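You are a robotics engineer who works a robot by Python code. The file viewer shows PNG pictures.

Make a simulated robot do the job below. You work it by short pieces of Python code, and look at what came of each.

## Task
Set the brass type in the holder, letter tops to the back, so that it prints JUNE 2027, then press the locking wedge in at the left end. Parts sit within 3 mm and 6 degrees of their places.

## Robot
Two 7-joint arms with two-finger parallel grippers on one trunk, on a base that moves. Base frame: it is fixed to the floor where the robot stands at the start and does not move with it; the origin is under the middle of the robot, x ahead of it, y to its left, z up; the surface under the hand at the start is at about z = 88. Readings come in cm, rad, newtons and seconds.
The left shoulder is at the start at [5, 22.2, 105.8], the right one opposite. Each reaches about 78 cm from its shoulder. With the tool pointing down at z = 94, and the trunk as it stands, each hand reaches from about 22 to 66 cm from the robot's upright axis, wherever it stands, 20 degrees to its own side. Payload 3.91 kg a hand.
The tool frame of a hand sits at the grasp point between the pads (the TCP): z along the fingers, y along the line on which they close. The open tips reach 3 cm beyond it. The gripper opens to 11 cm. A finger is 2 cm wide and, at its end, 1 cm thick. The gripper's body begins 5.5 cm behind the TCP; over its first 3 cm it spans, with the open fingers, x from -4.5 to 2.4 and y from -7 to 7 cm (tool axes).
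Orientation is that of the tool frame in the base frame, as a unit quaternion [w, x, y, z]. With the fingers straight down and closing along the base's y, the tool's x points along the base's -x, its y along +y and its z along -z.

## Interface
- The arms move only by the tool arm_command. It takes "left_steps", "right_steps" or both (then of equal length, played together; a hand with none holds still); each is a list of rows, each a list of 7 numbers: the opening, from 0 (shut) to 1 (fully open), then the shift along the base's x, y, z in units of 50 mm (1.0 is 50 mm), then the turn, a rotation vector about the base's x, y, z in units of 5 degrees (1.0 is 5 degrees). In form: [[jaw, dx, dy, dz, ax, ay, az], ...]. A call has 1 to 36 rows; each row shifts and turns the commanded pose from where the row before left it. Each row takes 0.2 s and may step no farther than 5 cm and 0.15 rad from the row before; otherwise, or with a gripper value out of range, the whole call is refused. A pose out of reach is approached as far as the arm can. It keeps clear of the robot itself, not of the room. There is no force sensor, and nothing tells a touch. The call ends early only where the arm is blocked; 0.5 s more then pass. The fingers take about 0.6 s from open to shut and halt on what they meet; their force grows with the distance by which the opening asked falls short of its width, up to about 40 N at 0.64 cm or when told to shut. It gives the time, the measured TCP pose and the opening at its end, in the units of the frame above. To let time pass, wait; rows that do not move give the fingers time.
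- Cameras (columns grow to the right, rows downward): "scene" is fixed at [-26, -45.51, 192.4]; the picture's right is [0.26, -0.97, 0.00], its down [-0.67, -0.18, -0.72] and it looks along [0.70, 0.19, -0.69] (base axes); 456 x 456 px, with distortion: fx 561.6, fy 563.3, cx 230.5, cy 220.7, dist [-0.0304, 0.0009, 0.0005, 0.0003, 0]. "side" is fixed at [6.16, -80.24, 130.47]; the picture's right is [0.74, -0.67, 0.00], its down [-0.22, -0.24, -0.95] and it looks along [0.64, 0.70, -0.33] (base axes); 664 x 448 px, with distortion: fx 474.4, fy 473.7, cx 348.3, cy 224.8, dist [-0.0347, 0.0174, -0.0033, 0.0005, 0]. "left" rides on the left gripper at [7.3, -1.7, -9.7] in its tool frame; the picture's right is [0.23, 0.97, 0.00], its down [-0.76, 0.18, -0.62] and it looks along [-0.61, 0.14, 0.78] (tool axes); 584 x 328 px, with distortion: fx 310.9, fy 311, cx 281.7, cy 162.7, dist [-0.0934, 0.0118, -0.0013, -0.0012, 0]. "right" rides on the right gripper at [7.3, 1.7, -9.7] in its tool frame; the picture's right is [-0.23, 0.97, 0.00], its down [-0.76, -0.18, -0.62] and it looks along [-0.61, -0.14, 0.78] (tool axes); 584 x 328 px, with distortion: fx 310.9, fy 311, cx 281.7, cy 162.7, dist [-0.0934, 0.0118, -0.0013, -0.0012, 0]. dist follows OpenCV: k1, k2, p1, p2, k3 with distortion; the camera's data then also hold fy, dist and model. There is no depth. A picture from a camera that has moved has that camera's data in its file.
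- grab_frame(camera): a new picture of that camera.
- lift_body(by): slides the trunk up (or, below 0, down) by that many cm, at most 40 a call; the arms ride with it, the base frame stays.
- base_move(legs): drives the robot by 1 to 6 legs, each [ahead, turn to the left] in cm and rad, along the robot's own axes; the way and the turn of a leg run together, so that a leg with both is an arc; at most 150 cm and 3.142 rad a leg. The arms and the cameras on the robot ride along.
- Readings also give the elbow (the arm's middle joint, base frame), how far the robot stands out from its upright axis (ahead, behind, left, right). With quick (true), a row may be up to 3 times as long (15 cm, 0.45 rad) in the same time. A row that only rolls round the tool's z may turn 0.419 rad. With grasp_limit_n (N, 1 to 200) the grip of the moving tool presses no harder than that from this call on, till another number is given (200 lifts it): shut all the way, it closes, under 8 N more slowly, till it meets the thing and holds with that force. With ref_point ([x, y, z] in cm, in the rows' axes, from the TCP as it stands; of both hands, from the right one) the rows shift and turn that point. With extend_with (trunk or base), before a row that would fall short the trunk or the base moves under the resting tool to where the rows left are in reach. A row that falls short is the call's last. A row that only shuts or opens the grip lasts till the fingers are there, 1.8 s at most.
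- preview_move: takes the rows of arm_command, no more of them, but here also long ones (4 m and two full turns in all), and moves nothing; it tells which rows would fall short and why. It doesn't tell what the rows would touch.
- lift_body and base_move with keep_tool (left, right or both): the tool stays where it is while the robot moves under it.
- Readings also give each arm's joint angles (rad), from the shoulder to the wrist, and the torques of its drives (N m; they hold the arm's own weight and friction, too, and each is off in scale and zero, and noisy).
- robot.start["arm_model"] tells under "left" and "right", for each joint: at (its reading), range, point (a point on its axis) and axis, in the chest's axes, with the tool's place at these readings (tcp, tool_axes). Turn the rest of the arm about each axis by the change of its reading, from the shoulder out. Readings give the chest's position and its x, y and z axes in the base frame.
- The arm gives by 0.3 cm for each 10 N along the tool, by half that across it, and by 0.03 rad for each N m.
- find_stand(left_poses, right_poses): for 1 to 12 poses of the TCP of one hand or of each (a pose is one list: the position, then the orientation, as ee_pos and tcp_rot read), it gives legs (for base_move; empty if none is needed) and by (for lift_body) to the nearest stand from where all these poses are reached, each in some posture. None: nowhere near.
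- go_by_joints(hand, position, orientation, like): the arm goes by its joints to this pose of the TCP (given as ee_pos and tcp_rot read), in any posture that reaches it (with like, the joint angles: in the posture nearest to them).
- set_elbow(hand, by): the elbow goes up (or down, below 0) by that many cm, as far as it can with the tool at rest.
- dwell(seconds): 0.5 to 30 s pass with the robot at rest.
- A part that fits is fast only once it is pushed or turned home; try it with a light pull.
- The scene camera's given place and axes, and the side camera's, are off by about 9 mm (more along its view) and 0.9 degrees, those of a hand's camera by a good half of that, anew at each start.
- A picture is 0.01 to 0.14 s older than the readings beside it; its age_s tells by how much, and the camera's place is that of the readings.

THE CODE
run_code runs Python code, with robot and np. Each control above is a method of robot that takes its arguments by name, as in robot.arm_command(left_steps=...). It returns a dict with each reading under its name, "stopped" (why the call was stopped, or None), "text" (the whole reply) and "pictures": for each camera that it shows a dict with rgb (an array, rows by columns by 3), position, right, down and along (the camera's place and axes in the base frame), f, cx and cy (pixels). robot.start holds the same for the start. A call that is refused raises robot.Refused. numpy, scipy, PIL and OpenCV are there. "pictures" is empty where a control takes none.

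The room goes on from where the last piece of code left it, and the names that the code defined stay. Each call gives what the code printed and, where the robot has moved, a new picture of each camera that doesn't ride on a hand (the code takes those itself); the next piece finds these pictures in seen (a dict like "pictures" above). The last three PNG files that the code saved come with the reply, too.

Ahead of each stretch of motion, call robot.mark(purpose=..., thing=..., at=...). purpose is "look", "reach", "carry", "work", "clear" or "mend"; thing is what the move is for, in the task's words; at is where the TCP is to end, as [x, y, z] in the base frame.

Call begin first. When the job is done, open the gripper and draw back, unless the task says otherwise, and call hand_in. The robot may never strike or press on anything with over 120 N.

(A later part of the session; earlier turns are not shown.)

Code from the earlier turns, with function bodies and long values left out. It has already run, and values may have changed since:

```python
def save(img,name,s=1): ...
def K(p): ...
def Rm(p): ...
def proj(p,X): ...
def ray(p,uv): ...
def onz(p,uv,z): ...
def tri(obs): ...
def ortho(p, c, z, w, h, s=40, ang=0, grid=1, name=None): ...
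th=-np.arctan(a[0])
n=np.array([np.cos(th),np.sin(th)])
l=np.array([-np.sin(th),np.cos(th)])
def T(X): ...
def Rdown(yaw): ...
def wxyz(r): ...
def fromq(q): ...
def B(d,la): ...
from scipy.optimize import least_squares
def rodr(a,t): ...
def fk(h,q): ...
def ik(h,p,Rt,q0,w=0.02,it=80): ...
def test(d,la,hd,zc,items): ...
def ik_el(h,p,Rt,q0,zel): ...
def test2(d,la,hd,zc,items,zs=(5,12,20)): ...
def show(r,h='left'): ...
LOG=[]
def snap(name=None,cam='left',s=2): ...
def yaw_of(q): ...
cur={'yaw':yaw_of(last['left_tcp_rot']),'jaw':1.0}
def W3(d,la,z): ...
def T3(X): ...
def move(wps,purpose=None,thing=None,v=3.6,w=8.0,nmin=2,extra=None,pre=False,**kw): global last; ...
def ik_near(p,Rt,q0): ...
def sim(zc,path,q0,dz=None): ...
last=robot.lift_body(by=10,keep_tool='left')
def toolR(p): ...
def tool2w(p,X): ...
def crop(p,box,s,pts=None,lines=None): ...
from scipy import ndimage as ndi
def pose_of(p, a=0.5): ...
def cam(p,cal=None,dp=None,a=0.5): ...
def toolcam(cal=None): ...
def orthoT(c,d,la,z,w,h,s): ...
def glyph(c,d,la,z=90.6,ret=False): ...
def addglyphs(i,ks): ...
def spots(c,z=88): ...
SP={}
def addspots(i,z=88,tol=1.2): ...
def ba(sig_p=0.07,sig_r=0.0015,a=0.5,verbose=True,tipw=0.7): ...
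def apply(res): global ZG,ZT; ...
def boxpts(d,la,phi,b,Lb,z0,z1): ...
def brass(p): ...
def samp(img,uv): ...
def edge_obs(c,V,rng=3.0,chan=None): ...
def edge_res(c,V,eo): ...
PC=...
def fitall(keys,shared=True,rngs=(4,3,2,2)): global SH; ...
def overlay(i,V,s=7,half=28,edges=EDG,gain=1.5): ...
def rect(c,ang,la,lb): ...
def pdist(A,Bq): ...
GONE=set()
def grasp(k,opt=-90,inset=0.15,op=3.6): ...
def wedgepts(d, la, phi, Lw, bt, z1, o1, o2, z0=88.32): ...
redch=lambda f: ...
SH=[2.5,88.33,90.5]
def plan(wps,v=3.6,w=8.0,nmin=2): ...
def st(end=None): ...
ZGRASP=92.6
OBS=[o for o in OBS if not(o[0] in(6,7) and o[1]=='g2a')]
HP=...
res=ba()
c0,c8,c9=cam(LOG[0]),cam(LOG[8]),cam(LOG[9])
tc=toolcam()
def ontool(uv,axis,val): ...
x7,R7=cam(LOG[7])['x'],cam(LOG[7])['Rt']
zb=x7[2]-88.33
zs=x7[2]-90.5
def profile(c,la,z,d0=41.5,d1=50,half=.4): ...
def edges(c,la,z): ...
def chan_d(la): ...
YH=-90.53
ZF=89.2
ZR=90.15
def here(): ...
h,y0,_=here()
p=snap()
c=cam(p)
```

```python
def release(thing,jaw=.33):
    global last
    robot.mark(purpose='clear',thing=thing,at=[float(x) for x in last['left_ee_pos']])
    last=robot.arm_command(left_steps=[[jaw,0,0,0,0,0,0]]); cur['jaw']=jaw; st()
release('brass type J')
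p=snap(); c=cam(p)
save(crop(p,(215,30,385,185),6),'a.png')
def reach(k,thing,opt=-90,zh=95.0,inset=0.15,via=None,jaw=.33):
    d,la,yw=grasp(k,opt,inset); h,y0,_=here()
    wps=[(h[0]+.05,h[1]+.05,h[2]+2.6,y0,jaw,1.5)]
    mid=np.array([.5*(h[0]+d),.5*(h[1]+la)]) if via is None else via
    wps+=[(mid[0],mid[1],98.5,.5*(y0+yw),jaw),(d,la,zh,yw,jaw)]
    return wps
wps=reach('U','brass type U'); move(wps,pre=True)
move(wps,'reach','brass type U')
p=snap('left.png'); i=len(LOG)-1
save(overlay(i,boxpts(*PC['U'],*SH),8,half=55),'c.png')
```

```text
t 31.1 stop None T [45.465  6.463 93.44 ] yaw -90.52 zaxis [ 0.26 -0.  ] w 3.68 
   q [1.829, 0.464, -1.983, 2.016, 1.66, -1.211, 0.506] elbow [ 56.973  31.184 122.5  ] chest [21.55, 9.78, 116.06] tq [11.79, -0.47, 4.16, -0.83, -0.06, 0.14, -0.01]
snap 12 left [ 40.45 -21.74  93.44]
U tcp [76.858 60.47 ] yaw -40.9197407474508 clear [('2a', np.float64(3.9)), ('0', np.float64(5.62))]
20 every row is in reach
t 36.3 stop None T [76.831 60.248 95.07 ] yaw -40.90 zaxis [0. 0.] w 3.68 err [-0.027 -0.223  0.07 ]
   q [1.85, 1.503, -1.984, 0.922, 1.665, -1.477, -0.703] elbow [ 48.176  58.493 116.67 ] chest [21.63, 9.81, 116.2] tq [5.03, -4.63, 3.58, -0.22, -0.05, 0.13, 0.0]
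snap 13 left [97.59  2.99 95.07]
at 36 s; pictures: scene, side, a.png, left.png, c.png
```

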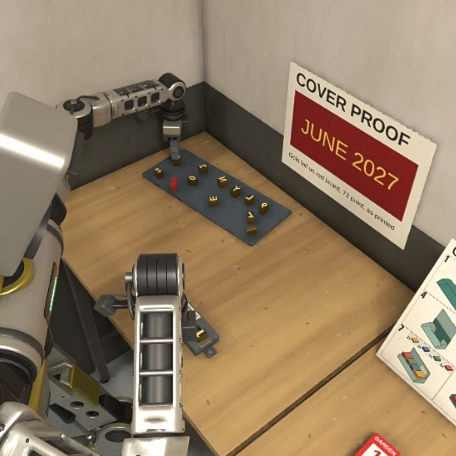

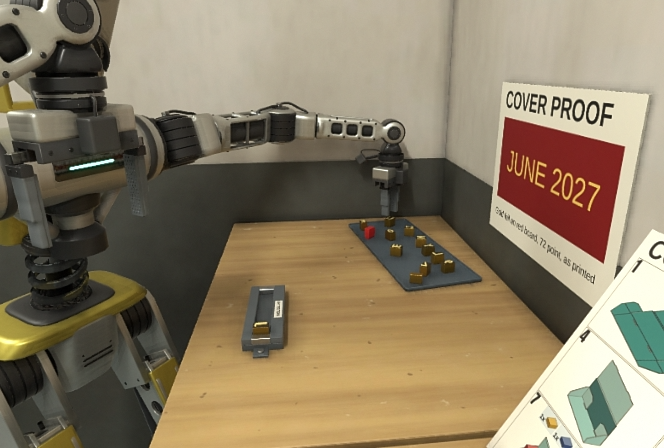

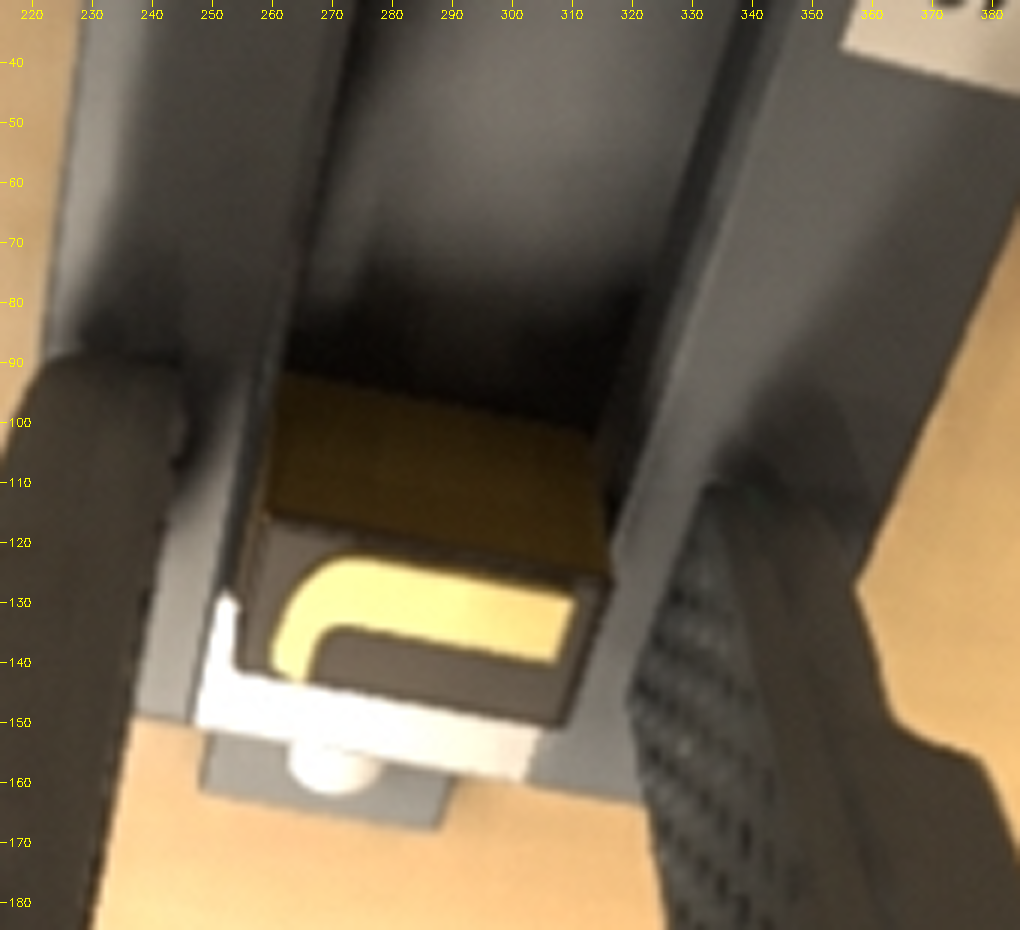

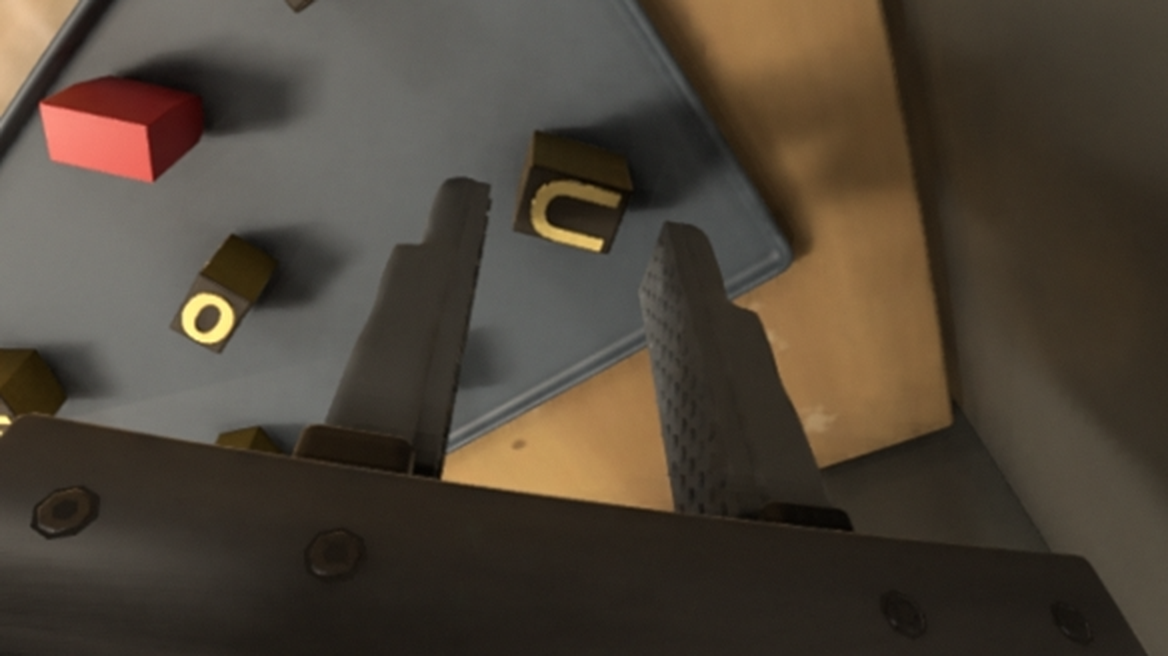

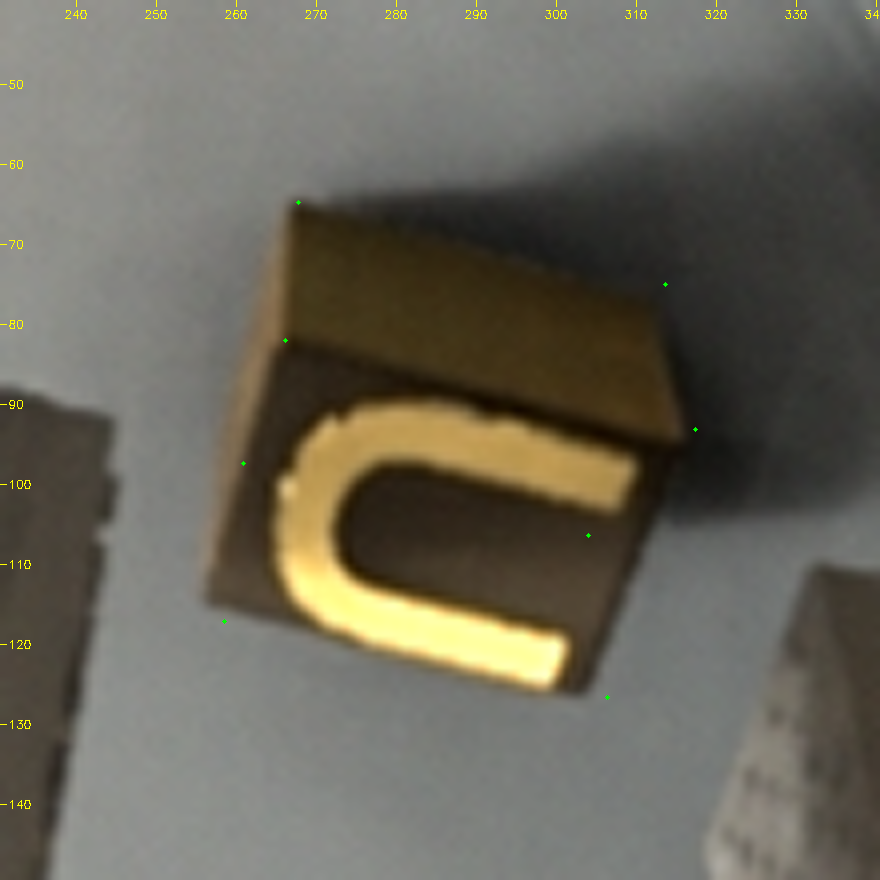

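```python
def refit(k,i,pts,tbl=None):
    # pts: {corner index: pixel}; corners 0-3 bottom, 4-7 top: (top,left),(top,right),(foot,right),(foot,left)
    tbl=tbl or PC; c=cam(LOG[i]); idx=list(pts); uv=np.array([pts[j] for j in idx],float)
    s=least_squares(lambda v:(proj(c,boxpts(*v,*SH)[idx])-uv).ravel(),tbl[k]); tbl[k]=list(s.x); print(k,s.x,'res',s.fun)
def pick(k,thing,opt=-90,inset=0.15,z=None):
    d,la,yw=grasp(k,opt,inset)
    move([(d,la,z or ZGRASP,yw,cur['jaw'])],'reach',thing,v=1.2,extra=[[0,0,0,0,0,0,0]],grasp_limit_n=20)
    p=snap(); GONE.add(k); return p
c12=cam(LOG[12])
print('J top',T3(onz(c12,[[258.7,115.3],[316.5,126],[308.8,151],[253.5,141]],ZF+2.17)),'bottom',T3(onz(c12,[[262,91.5],[313,102]],ZF)))
print('stop',T3(onz(c12,[[247,150.5],[302,159.8],[251,128],[355,37.5]],ZR)))
refit('U',13,{7:(266,81.7),4:(316.3,95),5:(303.3,126.3),6:(256,114.8),3:(267.3,65),0:(312,76.5)})
p=pick('U','brass type U')
save(crop(p,(225,60,345,180),8),'c.png')
```

```text
J top [[44.212  7.034 91.37 ]
 [46.661  7.042 91.37 ]
 [46.693  5.715 91.37 ]
 [44.208  5.729 91.37 ]] bottom [[44.244  7.046 89.2  ]
 [46.703  7.028 89.2  ]]
stop [[44.041  4.244 90.15 ]
 [46.834  4.251 90.15 ]
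 [44.032  5.577 90.15 ]
 [47.329 10.564 90.15 ]]
U [76.941 60.282 46.026  1.846] res [-0.535 -0.107 -0.359  0.169  0.436  0.275  0.354 -0.003 -0.138 -0.661  0.319  0.394]
U tcp [76.778 60.44 ] yaw -43.9743960914365 clear [('2a', np.float64(3.75)), ('0', np.float64(5.74))]
t 38.4 stop None T [76.827 60.456 92.48 ] yaw -43.84 zaxis [-0.1   0.24] w 2.46 err [ 0.049  0.016 -0.12 ]
   q [1.77, 1.489, -2.014, 0.902, 1.735, -1.393, -0.77] elbow [ 48.574  57.917 116.12 ] chest [21.62, 9.82, 116.2] tq [5.79, -3.73, 3.49, -0.86, 0.01, 0.08, -0.02]
snap 14 left [97.71  3.16 92.48]
at 38 s; pictures: scene, side, c.png
```

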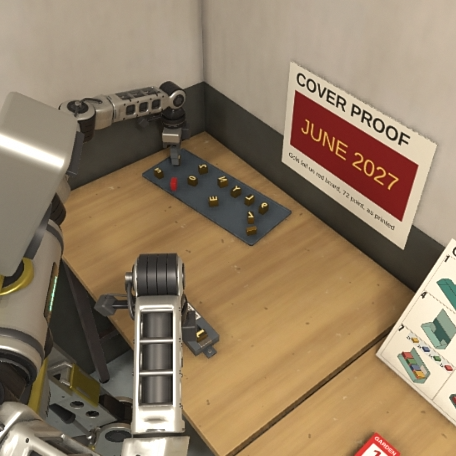

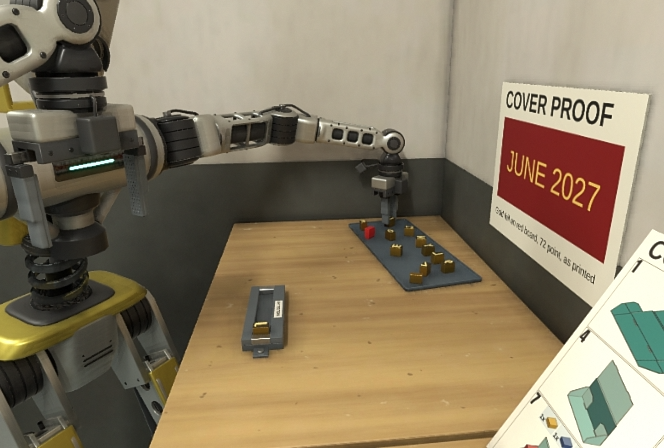

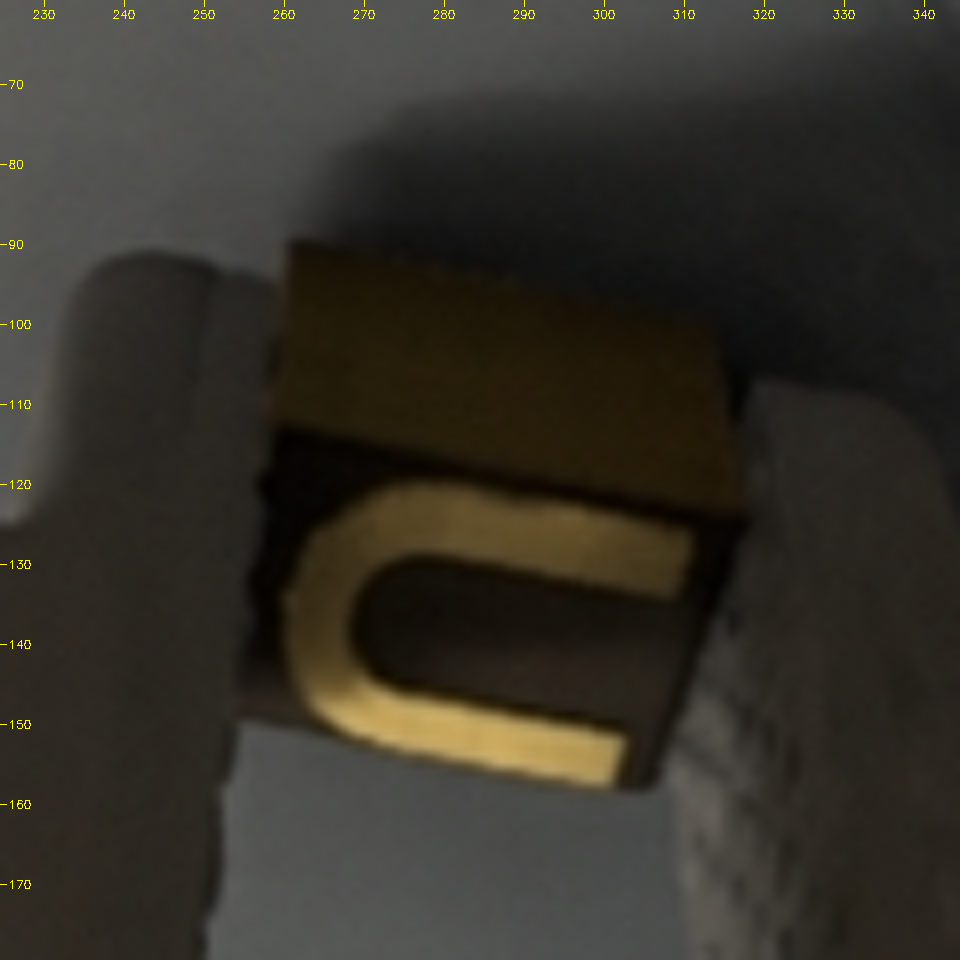

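```python
tc=toolcam()
def localize(i,tol=0.6):
    p=LOG[i]; p['dp']=np.zeros(6); c=cam(p); ob=[]
    for s_ in spots(c,ZT):
        k=min(SP,key=lambda k:np.linalg.norm(SP[k][:2]-s_[:2]))
        if np.linalg.norm(SP[k][:2]-s_[:2])<tol: ob.append((k,proj(c,s_)))
    if not ob: print('no spots'); return c
    X=np.array([np.r_[SP[k][:2],ZT] for k,_ in ob]); uv=np.array([u for _,u in ob])
    s=least_squares(lambda d:np.r_[((proj(cam(p,dp=d),X)-uv)/0.35).ravel(),d[:3]/0.07,d[3:]/0.0015],np.zeros(6),loss='soft_l1',f_scale=2,x_scale=[.1]*3+[.001]*3)
    p['dp']=s.x; c=cam(p)
    print('loc',[k for k,_ in ob],'res',np.round(s.fun[:-6]*.35,1),'dp',T3(s.x[:3]),'pose',T3(c['x']))
    return c
for j in (10,11,12): localize(j)
c12=cam(LOG[12])
print('J top',T3(onz(c12,[[258.7,115.3],[316.5,126],[308.8,151],[253.5,141]],ZF+2.17)),'stop',T3(onz(c12,[[247,150.5],[302,159.8],[251,128],[355,37.5]],ZR)))
def inhand(p,nb,nt,ft,zfloor=88.33,hh=2.17):
    z=cam(p)['x'][2]; zb=z-zfloor
    a,b,c_=ontool(nb,2,zb),ontool(nt,2,zb-hh),ontool(ft,2,zb-hh)
    print('zb',zb,'near bottom',a[:,:2].ravel(),'near top',b[:,:2].ravel(),'far top',c_[:,:2].ravel())
    return dict(zb=zb,xn=b[:,0].mean(),xf=c_[:,0].mean(),w=b[:,0].mean()-c_[:,0].mean())
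H=inhand(LOG[14],[(260.7,89.3),(313,100.5)],[(258.5,112.5),(318,124)],[(254,149),(306.5,158.5)]); print(H)
FACE=6.95
def carry(thing,gap=0.45,zh=95.6,via=None):
    h,y0,_=here(); la=FACE+gap-H['xf']; d=chan_d(la)
    yh=YH+360*np.round((cur['yaw']-YH)/360) if False else YH
    y0+=360*np.round((cur['yaw']-y0)/360)
    mid=np.array([.5*(h[0]+d),.5*(h[1]+la)]) if via is None else via
    return [(h[0]-.05,h[1]-.05,h[2]+3.4,y0,0,2),(mid[0],mid[1],98.8,.5*(y0+yh),0),(d,la+.6,zh+1.3,yh,0),(d,la,zh,yh,0)]
wps=carry('U'); move(wps,pre=True)
move(wps,'carry','brass type U')
p=snap('left.png'); c=localize(len(LOG)-1)
for la in (FACE+3.5,FACE+4.5): print(la,edges(c,la,ZR))
```

```text
loc ['s4', 's6', 's18', 's20'] res [-0.   0.1 -0.  -0.1 -0.1 -0.1  0.2  0.2] dp [ 0.026 -0.114  0.055] pose [45.437  6.822 93.66 ]
loc ['s4', 's6', 's18', 's20'] res [-0.1  0.2  0.  -0.1 -0.1 -0.1  0.2  0.3] dp [ 0.015 -0.089  0.065] pose [45.384  6.56  93.451]
loc ['s4', 's6', 's18'] res [-0.   0.  -0.   0.  -0.   0.1] dp [-0.067 -0.102  0.01 ] pose [45.351  6.402 93.441]
J top [[44.144  6.925 91.37 ]
 [46.596  6.933 91.37 ]
 [46.628  5.605 91.37 ]
 [44.14   5.619 91.37 ]] stop [[43.972  4.133 90.15 ]
 [46.768  4.14  90.15 ]
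 [43.964  5.467 90.15 ]
 [47.264 10.458 90.15 ]]
zb 4.185256376673479 near bottom [ 0.643 -1.274  0.636  1.232] near top [ 0.665 -1.252  0.687  1.25 ] far top [-1.177 -1.116 -1.169  1.28 ]
{'zb': np.float64(4.185256376673479), 'xn': np.float64(0.6762449267130752), 'xf': np.float64(-1.1731752465800724), 'w': np.float64(1.8494201732931477)}
21 every row is in reach
t 43.1 stop None T [45.631  8.262 95.56 ] yaw -90.68 zaxis [-0.41 -0.05] w 2.46 err [ 0.237 -0.311 -0.04 ]
   q [1.775, 0.574, -1.85, 2.089, 1.644, -1.337, 0.499] elbow [ 57.651  33.805 120.93 ] chest [21.63, 9.81, 116.2] tq [11.39, 0.03, 4.65, -0.38, -0.09, 0.1, 0.01]
snap 15 left [ 41.65 -20.39  95.56]
loc ['s4', 's6', 's18', 's20'] res [ 0.   0.   0.  -0.1 -0.2 -0.   0.1  0.1] dp [-0.038  0.03   0.036] pose [45.526  8.398 95.678]
10.45 [(41.64, -0.6), (41.8, -0.6), (42.4, -5.2), (42.52, 3.2), (43.78, -5.8), (43.94, -4.5), (44.1, -2.0), (44.24, 2.6), (44.34, 2.4), (44.82, -2.5), (45.18, 0.6), (45.64, -0.7), (46.12, -1.0), (46.34, -1.1), (46.56, 2.0), (46.88, 3.1), (47.26, 6.7), (47.72, -1.0), (47.9, 0.9), (48.08, -0.6), (48.18, 0.8), (48.44, 0.7), (48.58, -5.6), (48.86, 11.0), (49.32, 1.1), (49.94, 0.6)]
11.45 [(42.42, -4.8), (42.52, 2.7), (43.98, -6.6), (44.14, -5.3), (44.34, 1.6), (45.0, 0.7), (45.14, 0.7), (45.7, -0.7), (46.2, -0.7), (46.3, -0.8), (46.58, 0.8), (46.76, 3.8), (46.9, 2.8), (47.26, 12.7), (47.66, -6.6), (47.88, -6.3), (47.98, 2.5), (48.08, -3.2), (48.2, 10.5), (48.58, -11.9), (48.86, 12.0), (49.3, 1.3), (49.92, 0.9)]
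at 43 s; pictures: scene, side, left.png
```

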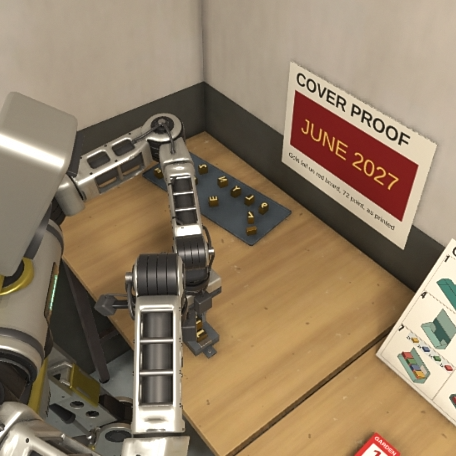

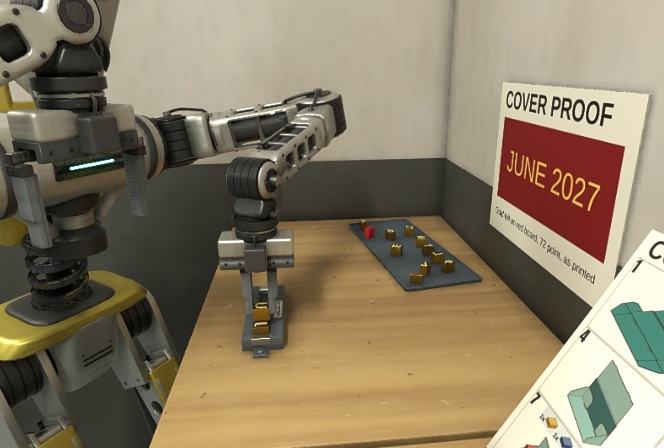

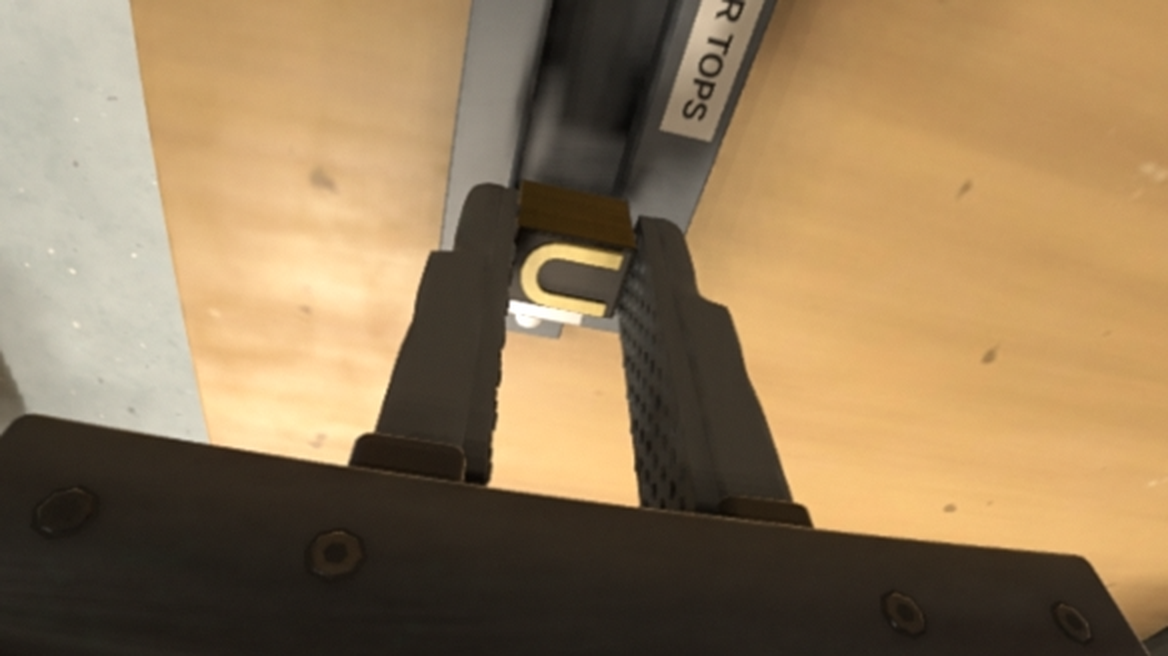

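```python
FACE=6.93
def insert(thing,over=0.1,gap=0.28):
    h,y0,Rt=here(); za=T3(Rt[:,2])
    la=FACE-H['xf']-za[1]*3.5; d=chan_d(la)-za[0]*H['zb']; z=ZF+H['zb']
    move([(d,la+gap,min(h[2]-.4,z+1.35),YH,0,2),(d,la+gap,z+.18,YH,0,2),(d,la-over,z+.02,YH,0,1.5)],'carry',thing,v=0.9)
    p=snap(); c=localize(len(LOG)-1); x=T3(c['x']); za=T3(c['Rt'][:,2])
    print('far face',x[1]+H['xf']+za[1]*3.5,'FACE',FACE,'bottom',x[2]-H['zb'])
    return p
p=insert('brass type U')
save(crop(p,(215,30,385,185),6),'c.png')
```

```text
t 44.8 stop None T [45.522  8.107 93.21 ] yaw -90.57 zaxis [0. 0.] w 2.46 err [ 0.1    0.101 -0.195]
   q [1.726, 0.552, -1.881, 2.073, 1.58, -1.307, 0.518] elbow [ 57.479  33.381 119.73 ] chest [21.66, 9.81, 116.2] tq [10.76, -1.32, 4.33, -0.2, 0.3, 0.4, -0.01]
snap 16 left [ 41.47 -20.45  93.21]
loc ['s4', 's6', 's18'] res [ 0.  -0.   0.  -0.1 -0.1  0.2] dp [-0.04   0.002  0.069] pose [45.404  8.161 93.31 ]
far face 6.989166065748743 FACE 6.93 bottom 89.12509107811009
at 45 s; pictures: scene, side, c.png
```

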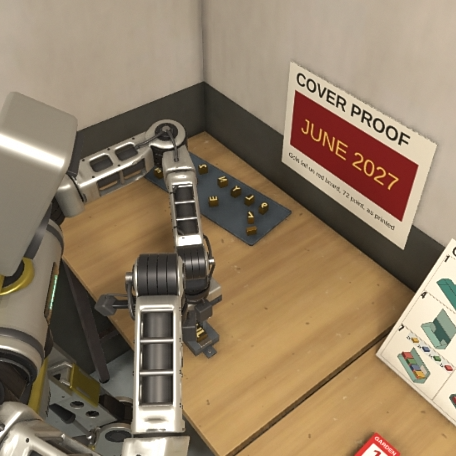

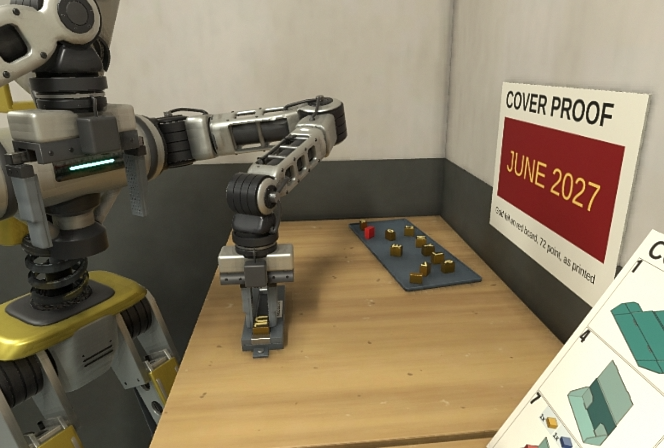

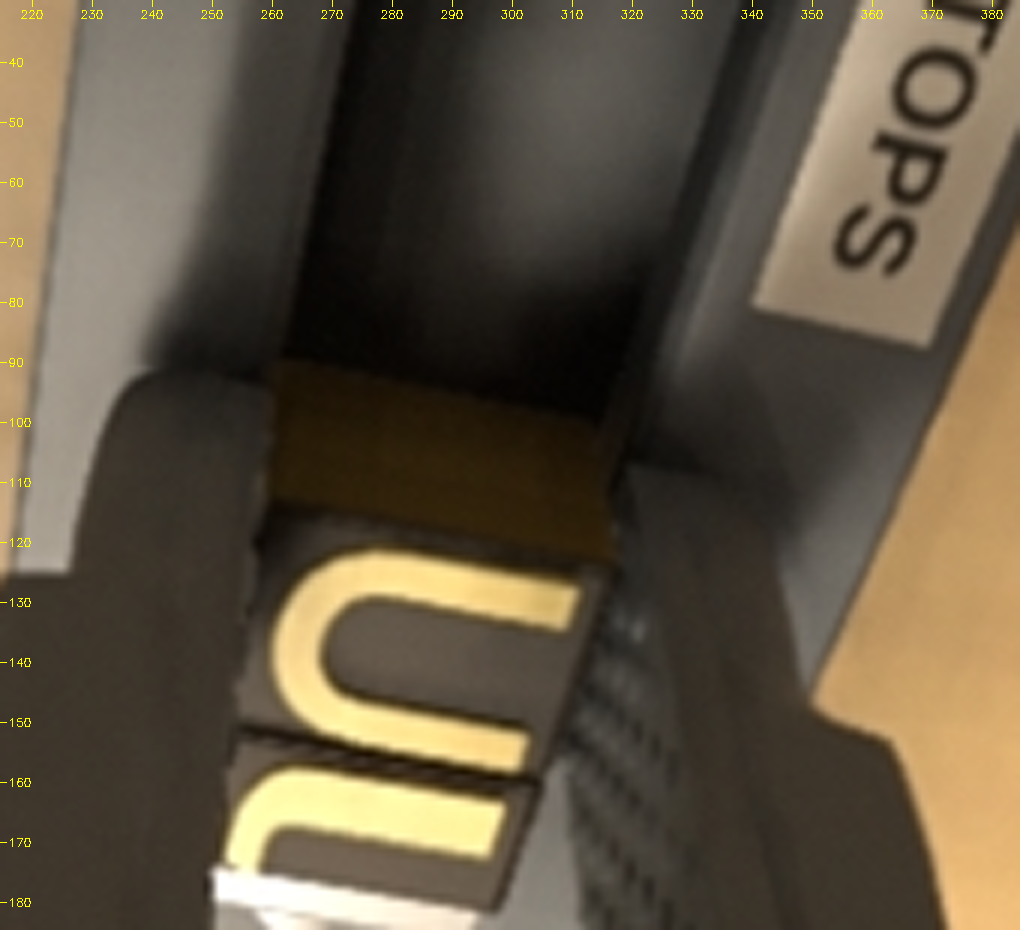

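```python
release('brass type U')
p=snap(); c=localize(len(LOG)-1); iU=len(LOG)-1
save(crop(p,(215,50,385,205),6),'a.png')
wps=reach('N','brass type N'); move(wps,pre=True)
move(wps,'reach','brass type N')
p=snap('left.png'); i=len(LOG)-1
save(overlay(i,boxpts(*PC['N'],*SH),8,half=55),'c.png')
```

```text
t 45.4 stop None T [45.324  8.073 93.36 ] yaw -90.68 zaxis [0. 0.] w 3.7 
   q [1.726, 0.546, -1.881, 2.072, 1.578, -1.307, 0.52] elbow [ 58.004  33.022 119.84 ] chest [21.62, 9.82, 116.2] tq [10.51, 0.74, 4.34, -0.39, 0.05, 0.13, -0.09]
snap 17 left [ 41.29 -20.36  93.36]
loc ['s4', 's6', 's18'] res [-0.1  0.  -0.  -0.1  0.1  0.1] dp [ 0.01  -0.103 -0.023] pose [45.289  8.04  93.327]
N tcp [81.496 44.385] yaw -103.39072936249286 clear [('Y', np.float64(3.29)), ('0', np.float64(3.59))]
17 every row is in reach
t 49.3 stop None T [81.603 44.415 94.88 ] yaw -103.30 zaxis [-0.06 -0.1 ] w 3.7 err [ 0.106  0.031 -0.12 ]
   q [1.702, 1.199, -1.894, 0.942, 1.731, -1.438, -1.482] elbow [ 53.801  51.607 117.38 ] chest [21.7, 9.87, 116.54] tq [10.45, -1.25, 3.42, -0.83, -0.13, 0.14, 0.0]
snap 18 left [ 92.05 -12.59  94.88]
at 49 s; pictures: scene, side, a.png, left.png, c.png
```

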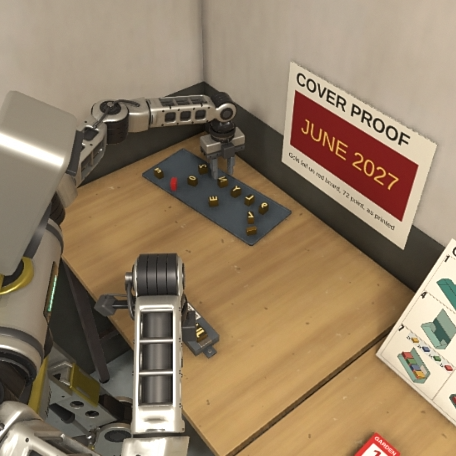

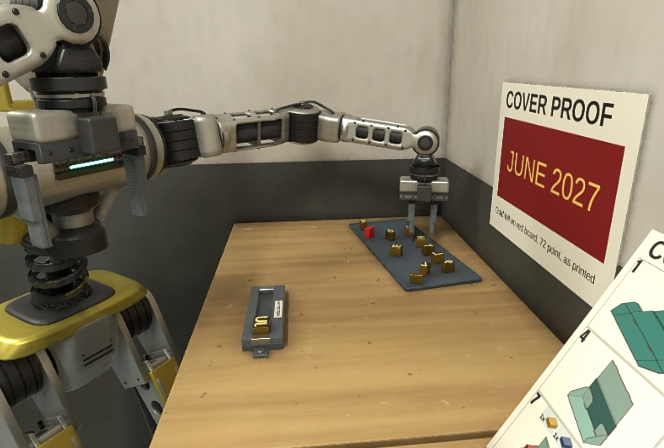

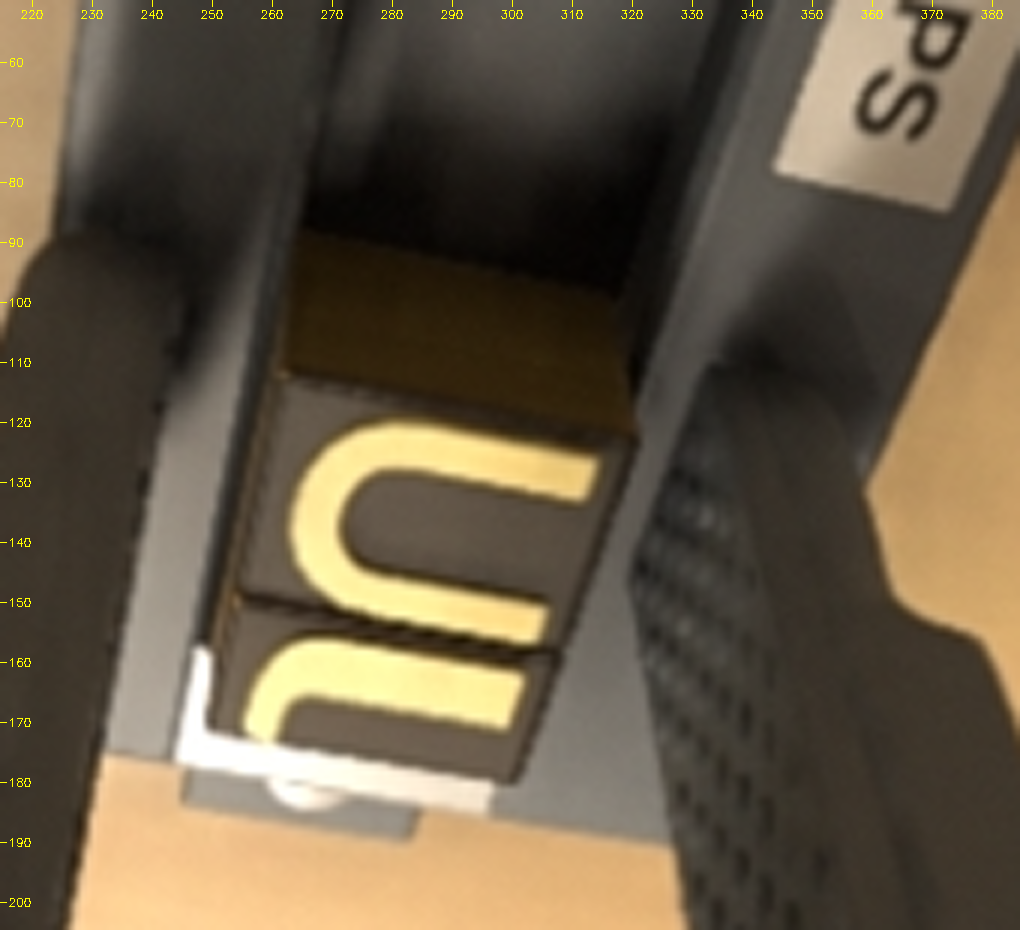

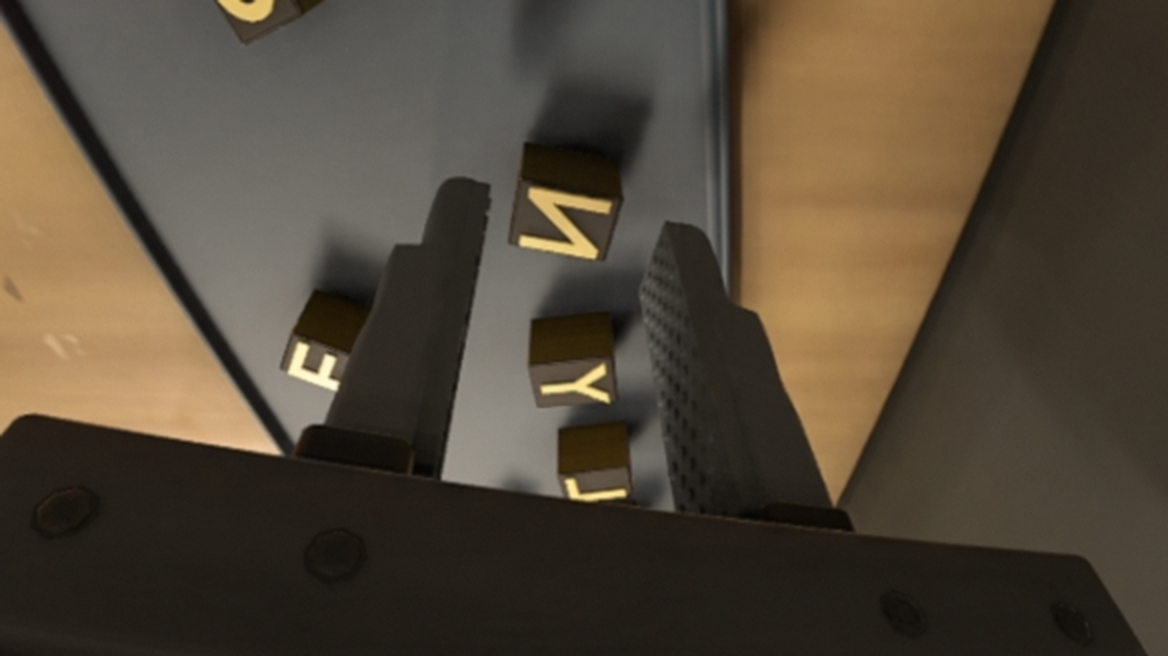

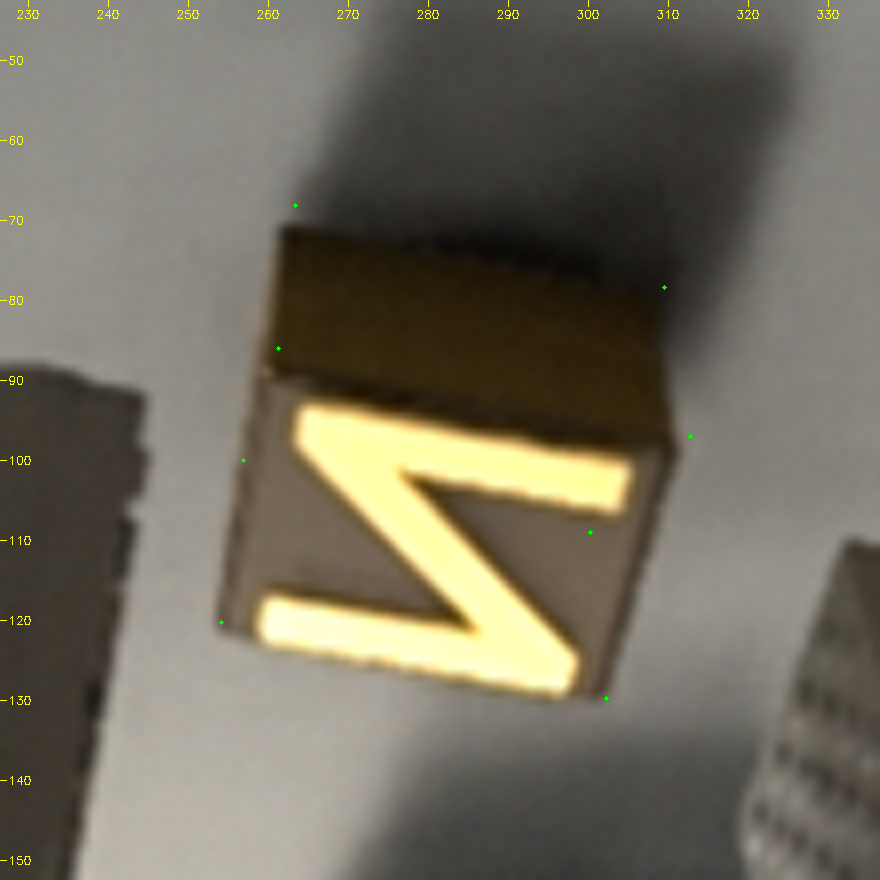

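```python
cU=cam(LOG[iU])
for zf in (89.1,89.2):
    print(zf,'U top',T3(onz(cU,[[261,110.8],[321,122.3],[308.3,158],[254,149],[300.8,180],[249.3,171]],zf+2.17))[:,:2].ravel(),'bottom',T3(onz(cU,[[265,88],[317,99]],zf))[:,:2].ravel())
print('refs',T3(onz(cU,[[244,176.3],[296,185.5],[343.5,78]],ZR))[:,:2].ravel())
refit('N',18,{7:(259.5,88.7),4:(311.3,98.5),5:(302,130),6:(253.7,121.3),3:(261.5,70.7),0:(308.7,79.5)})
p=pick('N','brass type N')
def hcrop(p,name='c.png',g=1.6):
    q=dict(p); q['rgb']=(255*(p['rgb']/255.)**(1/g)).astype(np.uint8); save(crop(q,(225,60,345,180),8),name)
hcrop(p)
```

```text
89.1 U top [44.13   8.794 46.654  8.797 46.638  6.873 44.162  6.845 46.643  5.509 44.151  5.54 ] bottom [44.203  8.785 46.698  8.763]
89.2 U top [44.126  8.85  46.627  8.854 46.611  6.947 44.157  6.919 46.616  5.595 44.146  5.626] bottom [44.199  8.832 46.674  8.81 ]
refs [43.99   4.162 46.799  4.109 47.262 10.437]
N [ 81.402  44.123 -11.955   1.823] res [ 0.053 -0.057 -0.069 -0.082  0.085 -0.097  0.075  0.13   0.41  -0.097 -0.57   0.162]
N tcp [81.452 44.357] yaw -101.95513418583809 clear [('Y', np.float64(3.32)), ('0', np.float64(3.65))]
t 51.2 stop None T [81.625 44.283 92.48 ] yaw -102.07 zaxis [-0.1   0.06] w 2.48 err [ 0.174 -0.073 -0.12 ]
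   q [1.674, 1.199, -1.911, 0.949, 1.745, -1.398, -1.454] elbow [ 53.767  51.57  116.1  ] chest [21.62, 9.85, 115.6] tq [10.1, -1.25, 3.53, -0.83, 0.01, 0.09, 0.0]
snap 19 left [ 91.99 -12.71  92.48]
at 51 s; pictures: scene, side, c.png
```

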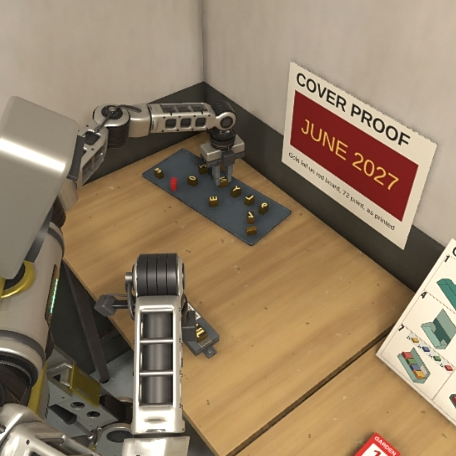

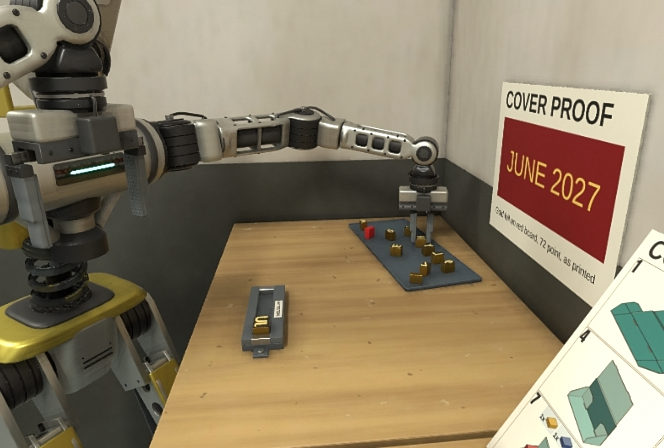

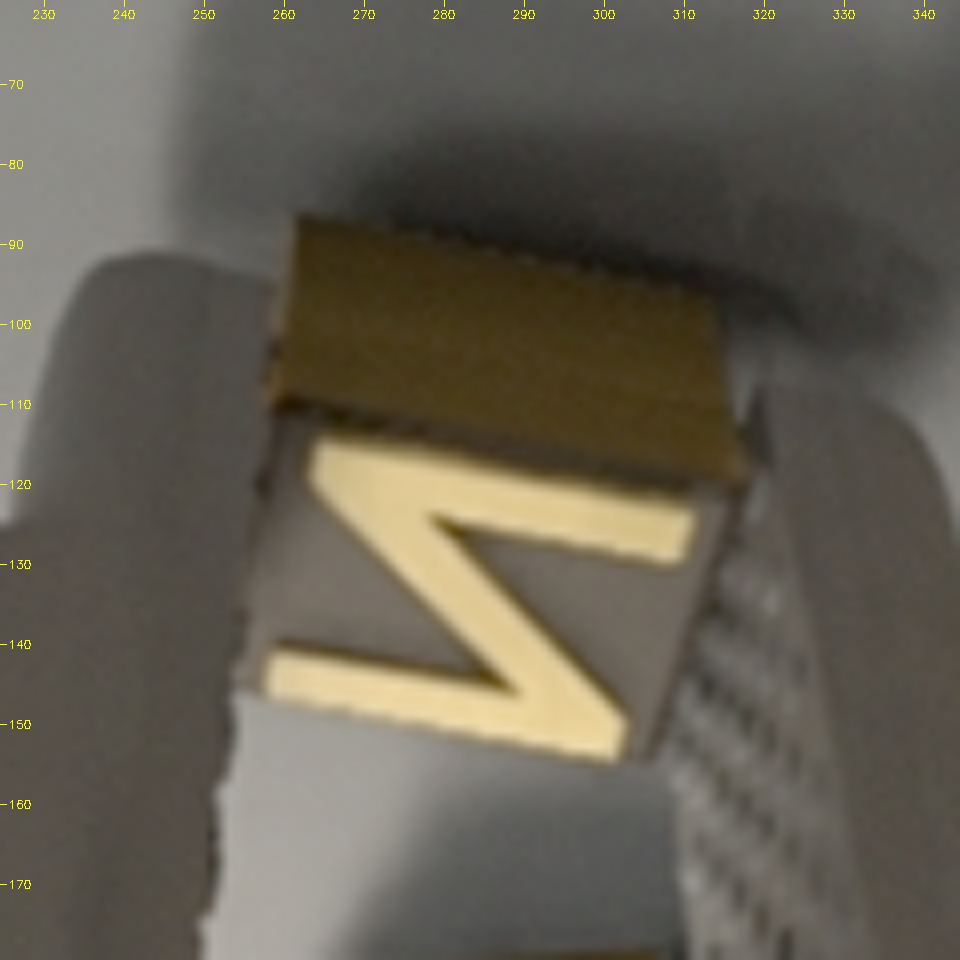

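```python
ZF=89.15; FACE=8.82
H=inhand(LOG[19],[(261.5,86),(313.5,97)],[(259,108.7),(318.5,120)],[(254,145.5),(306.5,155)]); print(H)
wps=carry('N',zh=95.85); move(wps,pre=True)
move(wps,'carry','brass type N')
p=snap('left.png'); c=localize(len(LOG)-1)
for la in (FACE+3.5,FACE+4.5): print(la,[e for e in edges(c,la,ZR) if abs(e[1])>2])
```

```text
zb 4.2149174178049265 near bottom [ 0.798 -1.267  0.802  1.21 ] near top [ 0.824 -1.262  0.86   1.221] far top [-1.012 -1.146 -1.     1.234]
{'zb': np.float64(4.2149174178049265), 'xn': np.float64(0.8417784257390051), 'xf': np.float64(-1.0057962750634917), 'w': np.float64(1.8475747008024967)}
18 every row is in reach
t 55.8 stop None T [45.505 10.255 95.94 ] yaw -90.68 zaxis [0.15 0.05] w 2.48 err [ 0.095 -0.021  0.09 ]
   q [1.773, 0.639, -1.822, 2.161, 1.634, -1.375, 0.51] elbow [ 57.745  35.787 120.44 ] chest [21.71, 9.8, 115.83] tq [11.25, -0.11, 4.51, -0.64, 0.12, 0.02, -0.05]
snap 20 left [ 42.73 -18.71  95.94]
loc ['s4', 's6', 's18', 's20'] res [-0.1 -0.  -0.  -0.1  0.   0.1  0.1  0. ] dp [-0.011 -0.036 -0.058] pose [45.38  10.306 95.931]
12.32 [(42.42, -5.1), (42.52, 3.0), (43.74, -4.7), (43.98, -3.4), (44.26, 2.8), (44.36, 2.8), (44.68, -2.1), (46.9, 4.2), (47.26, 12.6), (47.68, -8.0), (48.1, -4.9), (48.2, 12.9), (48.6, -13.2), (48.88, 9.1)]
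13.32 [(42.42, -3.4), (42.52, 2.2), (43.78, -4.1), (44.0, -3.8), (44.16, -4.7), (46.9, 3.6), (47.28, 12.7), (47.68, -6.1), (47.88, -3.0), (48.0, 3.3), (48.1, -4.0), (48.22, 8.5), (48.6, -12.3), (48.88, 10.0)]
at 56 s; pictures: scene, side, left.png
```

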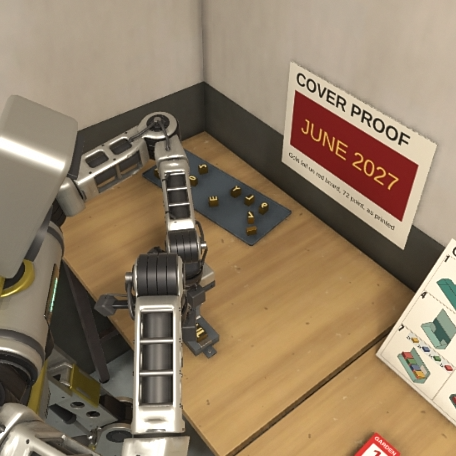

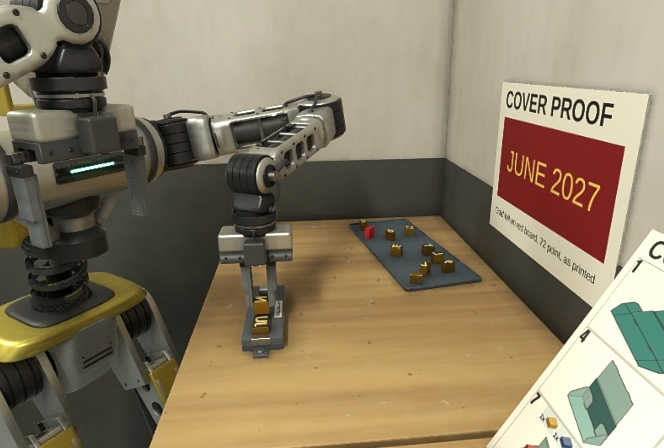

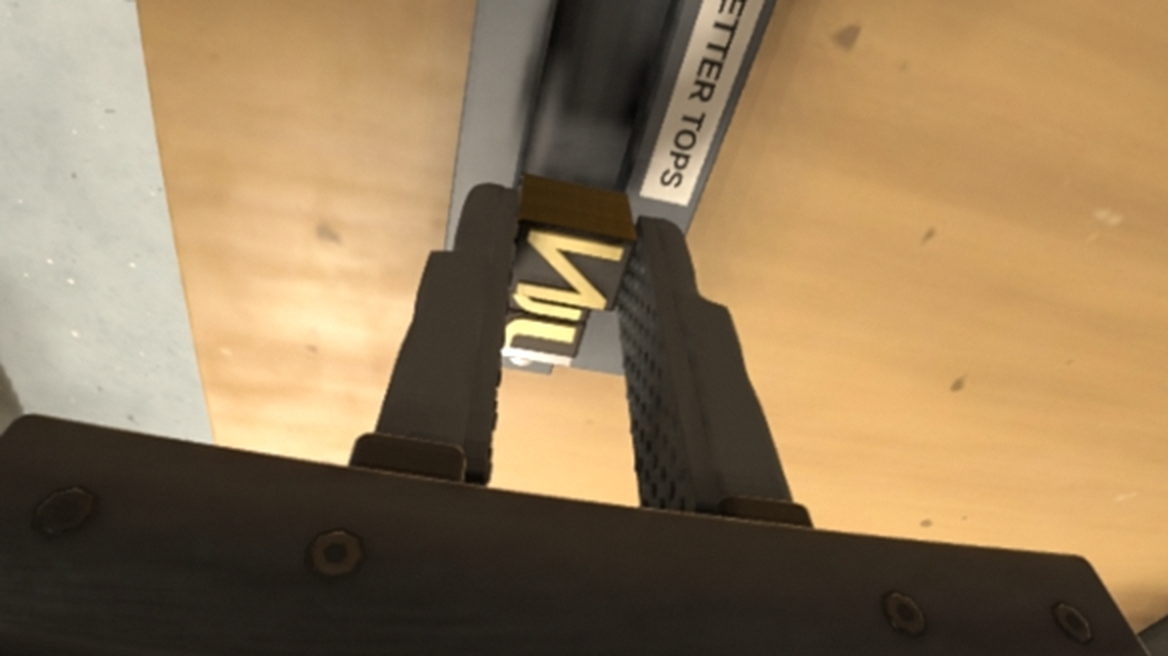

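```python
p=insert('brass type N',over=0.13)
save(crop(p,(215,50,385,205),6),'c.png')
```

```text
t 57.5 stop None T [45.489  9.771 93.51 ] yaw -90.27 zaxis [0.21 0.15] w 2.48 err [0.091 0.078 0.125]
   q [1.719, 0.611, -1.855, 2.135, 1.567, -1.344, 0.529] elbow [ 57.635  34.874 119.23 ] chest [21.75, 9.84, 115.83] tq [10.49, -1.95, 4.87, -0.43, -0.01, 0.79, 0.04]
snap 21 left [ 42.43 -19.09  93.51]
loc ['s4', 's6', 's18'] res [-0.   0.1 -0.  -0.1 -0.   0. ] dp [-0.042  0.007 -0.028] pose [45.409  9.899 93.465]
far face 8.907332912404296 FACE 8.82 bottom 89.24990972375255
at 58 s; pictures: scene, side, c.png
```

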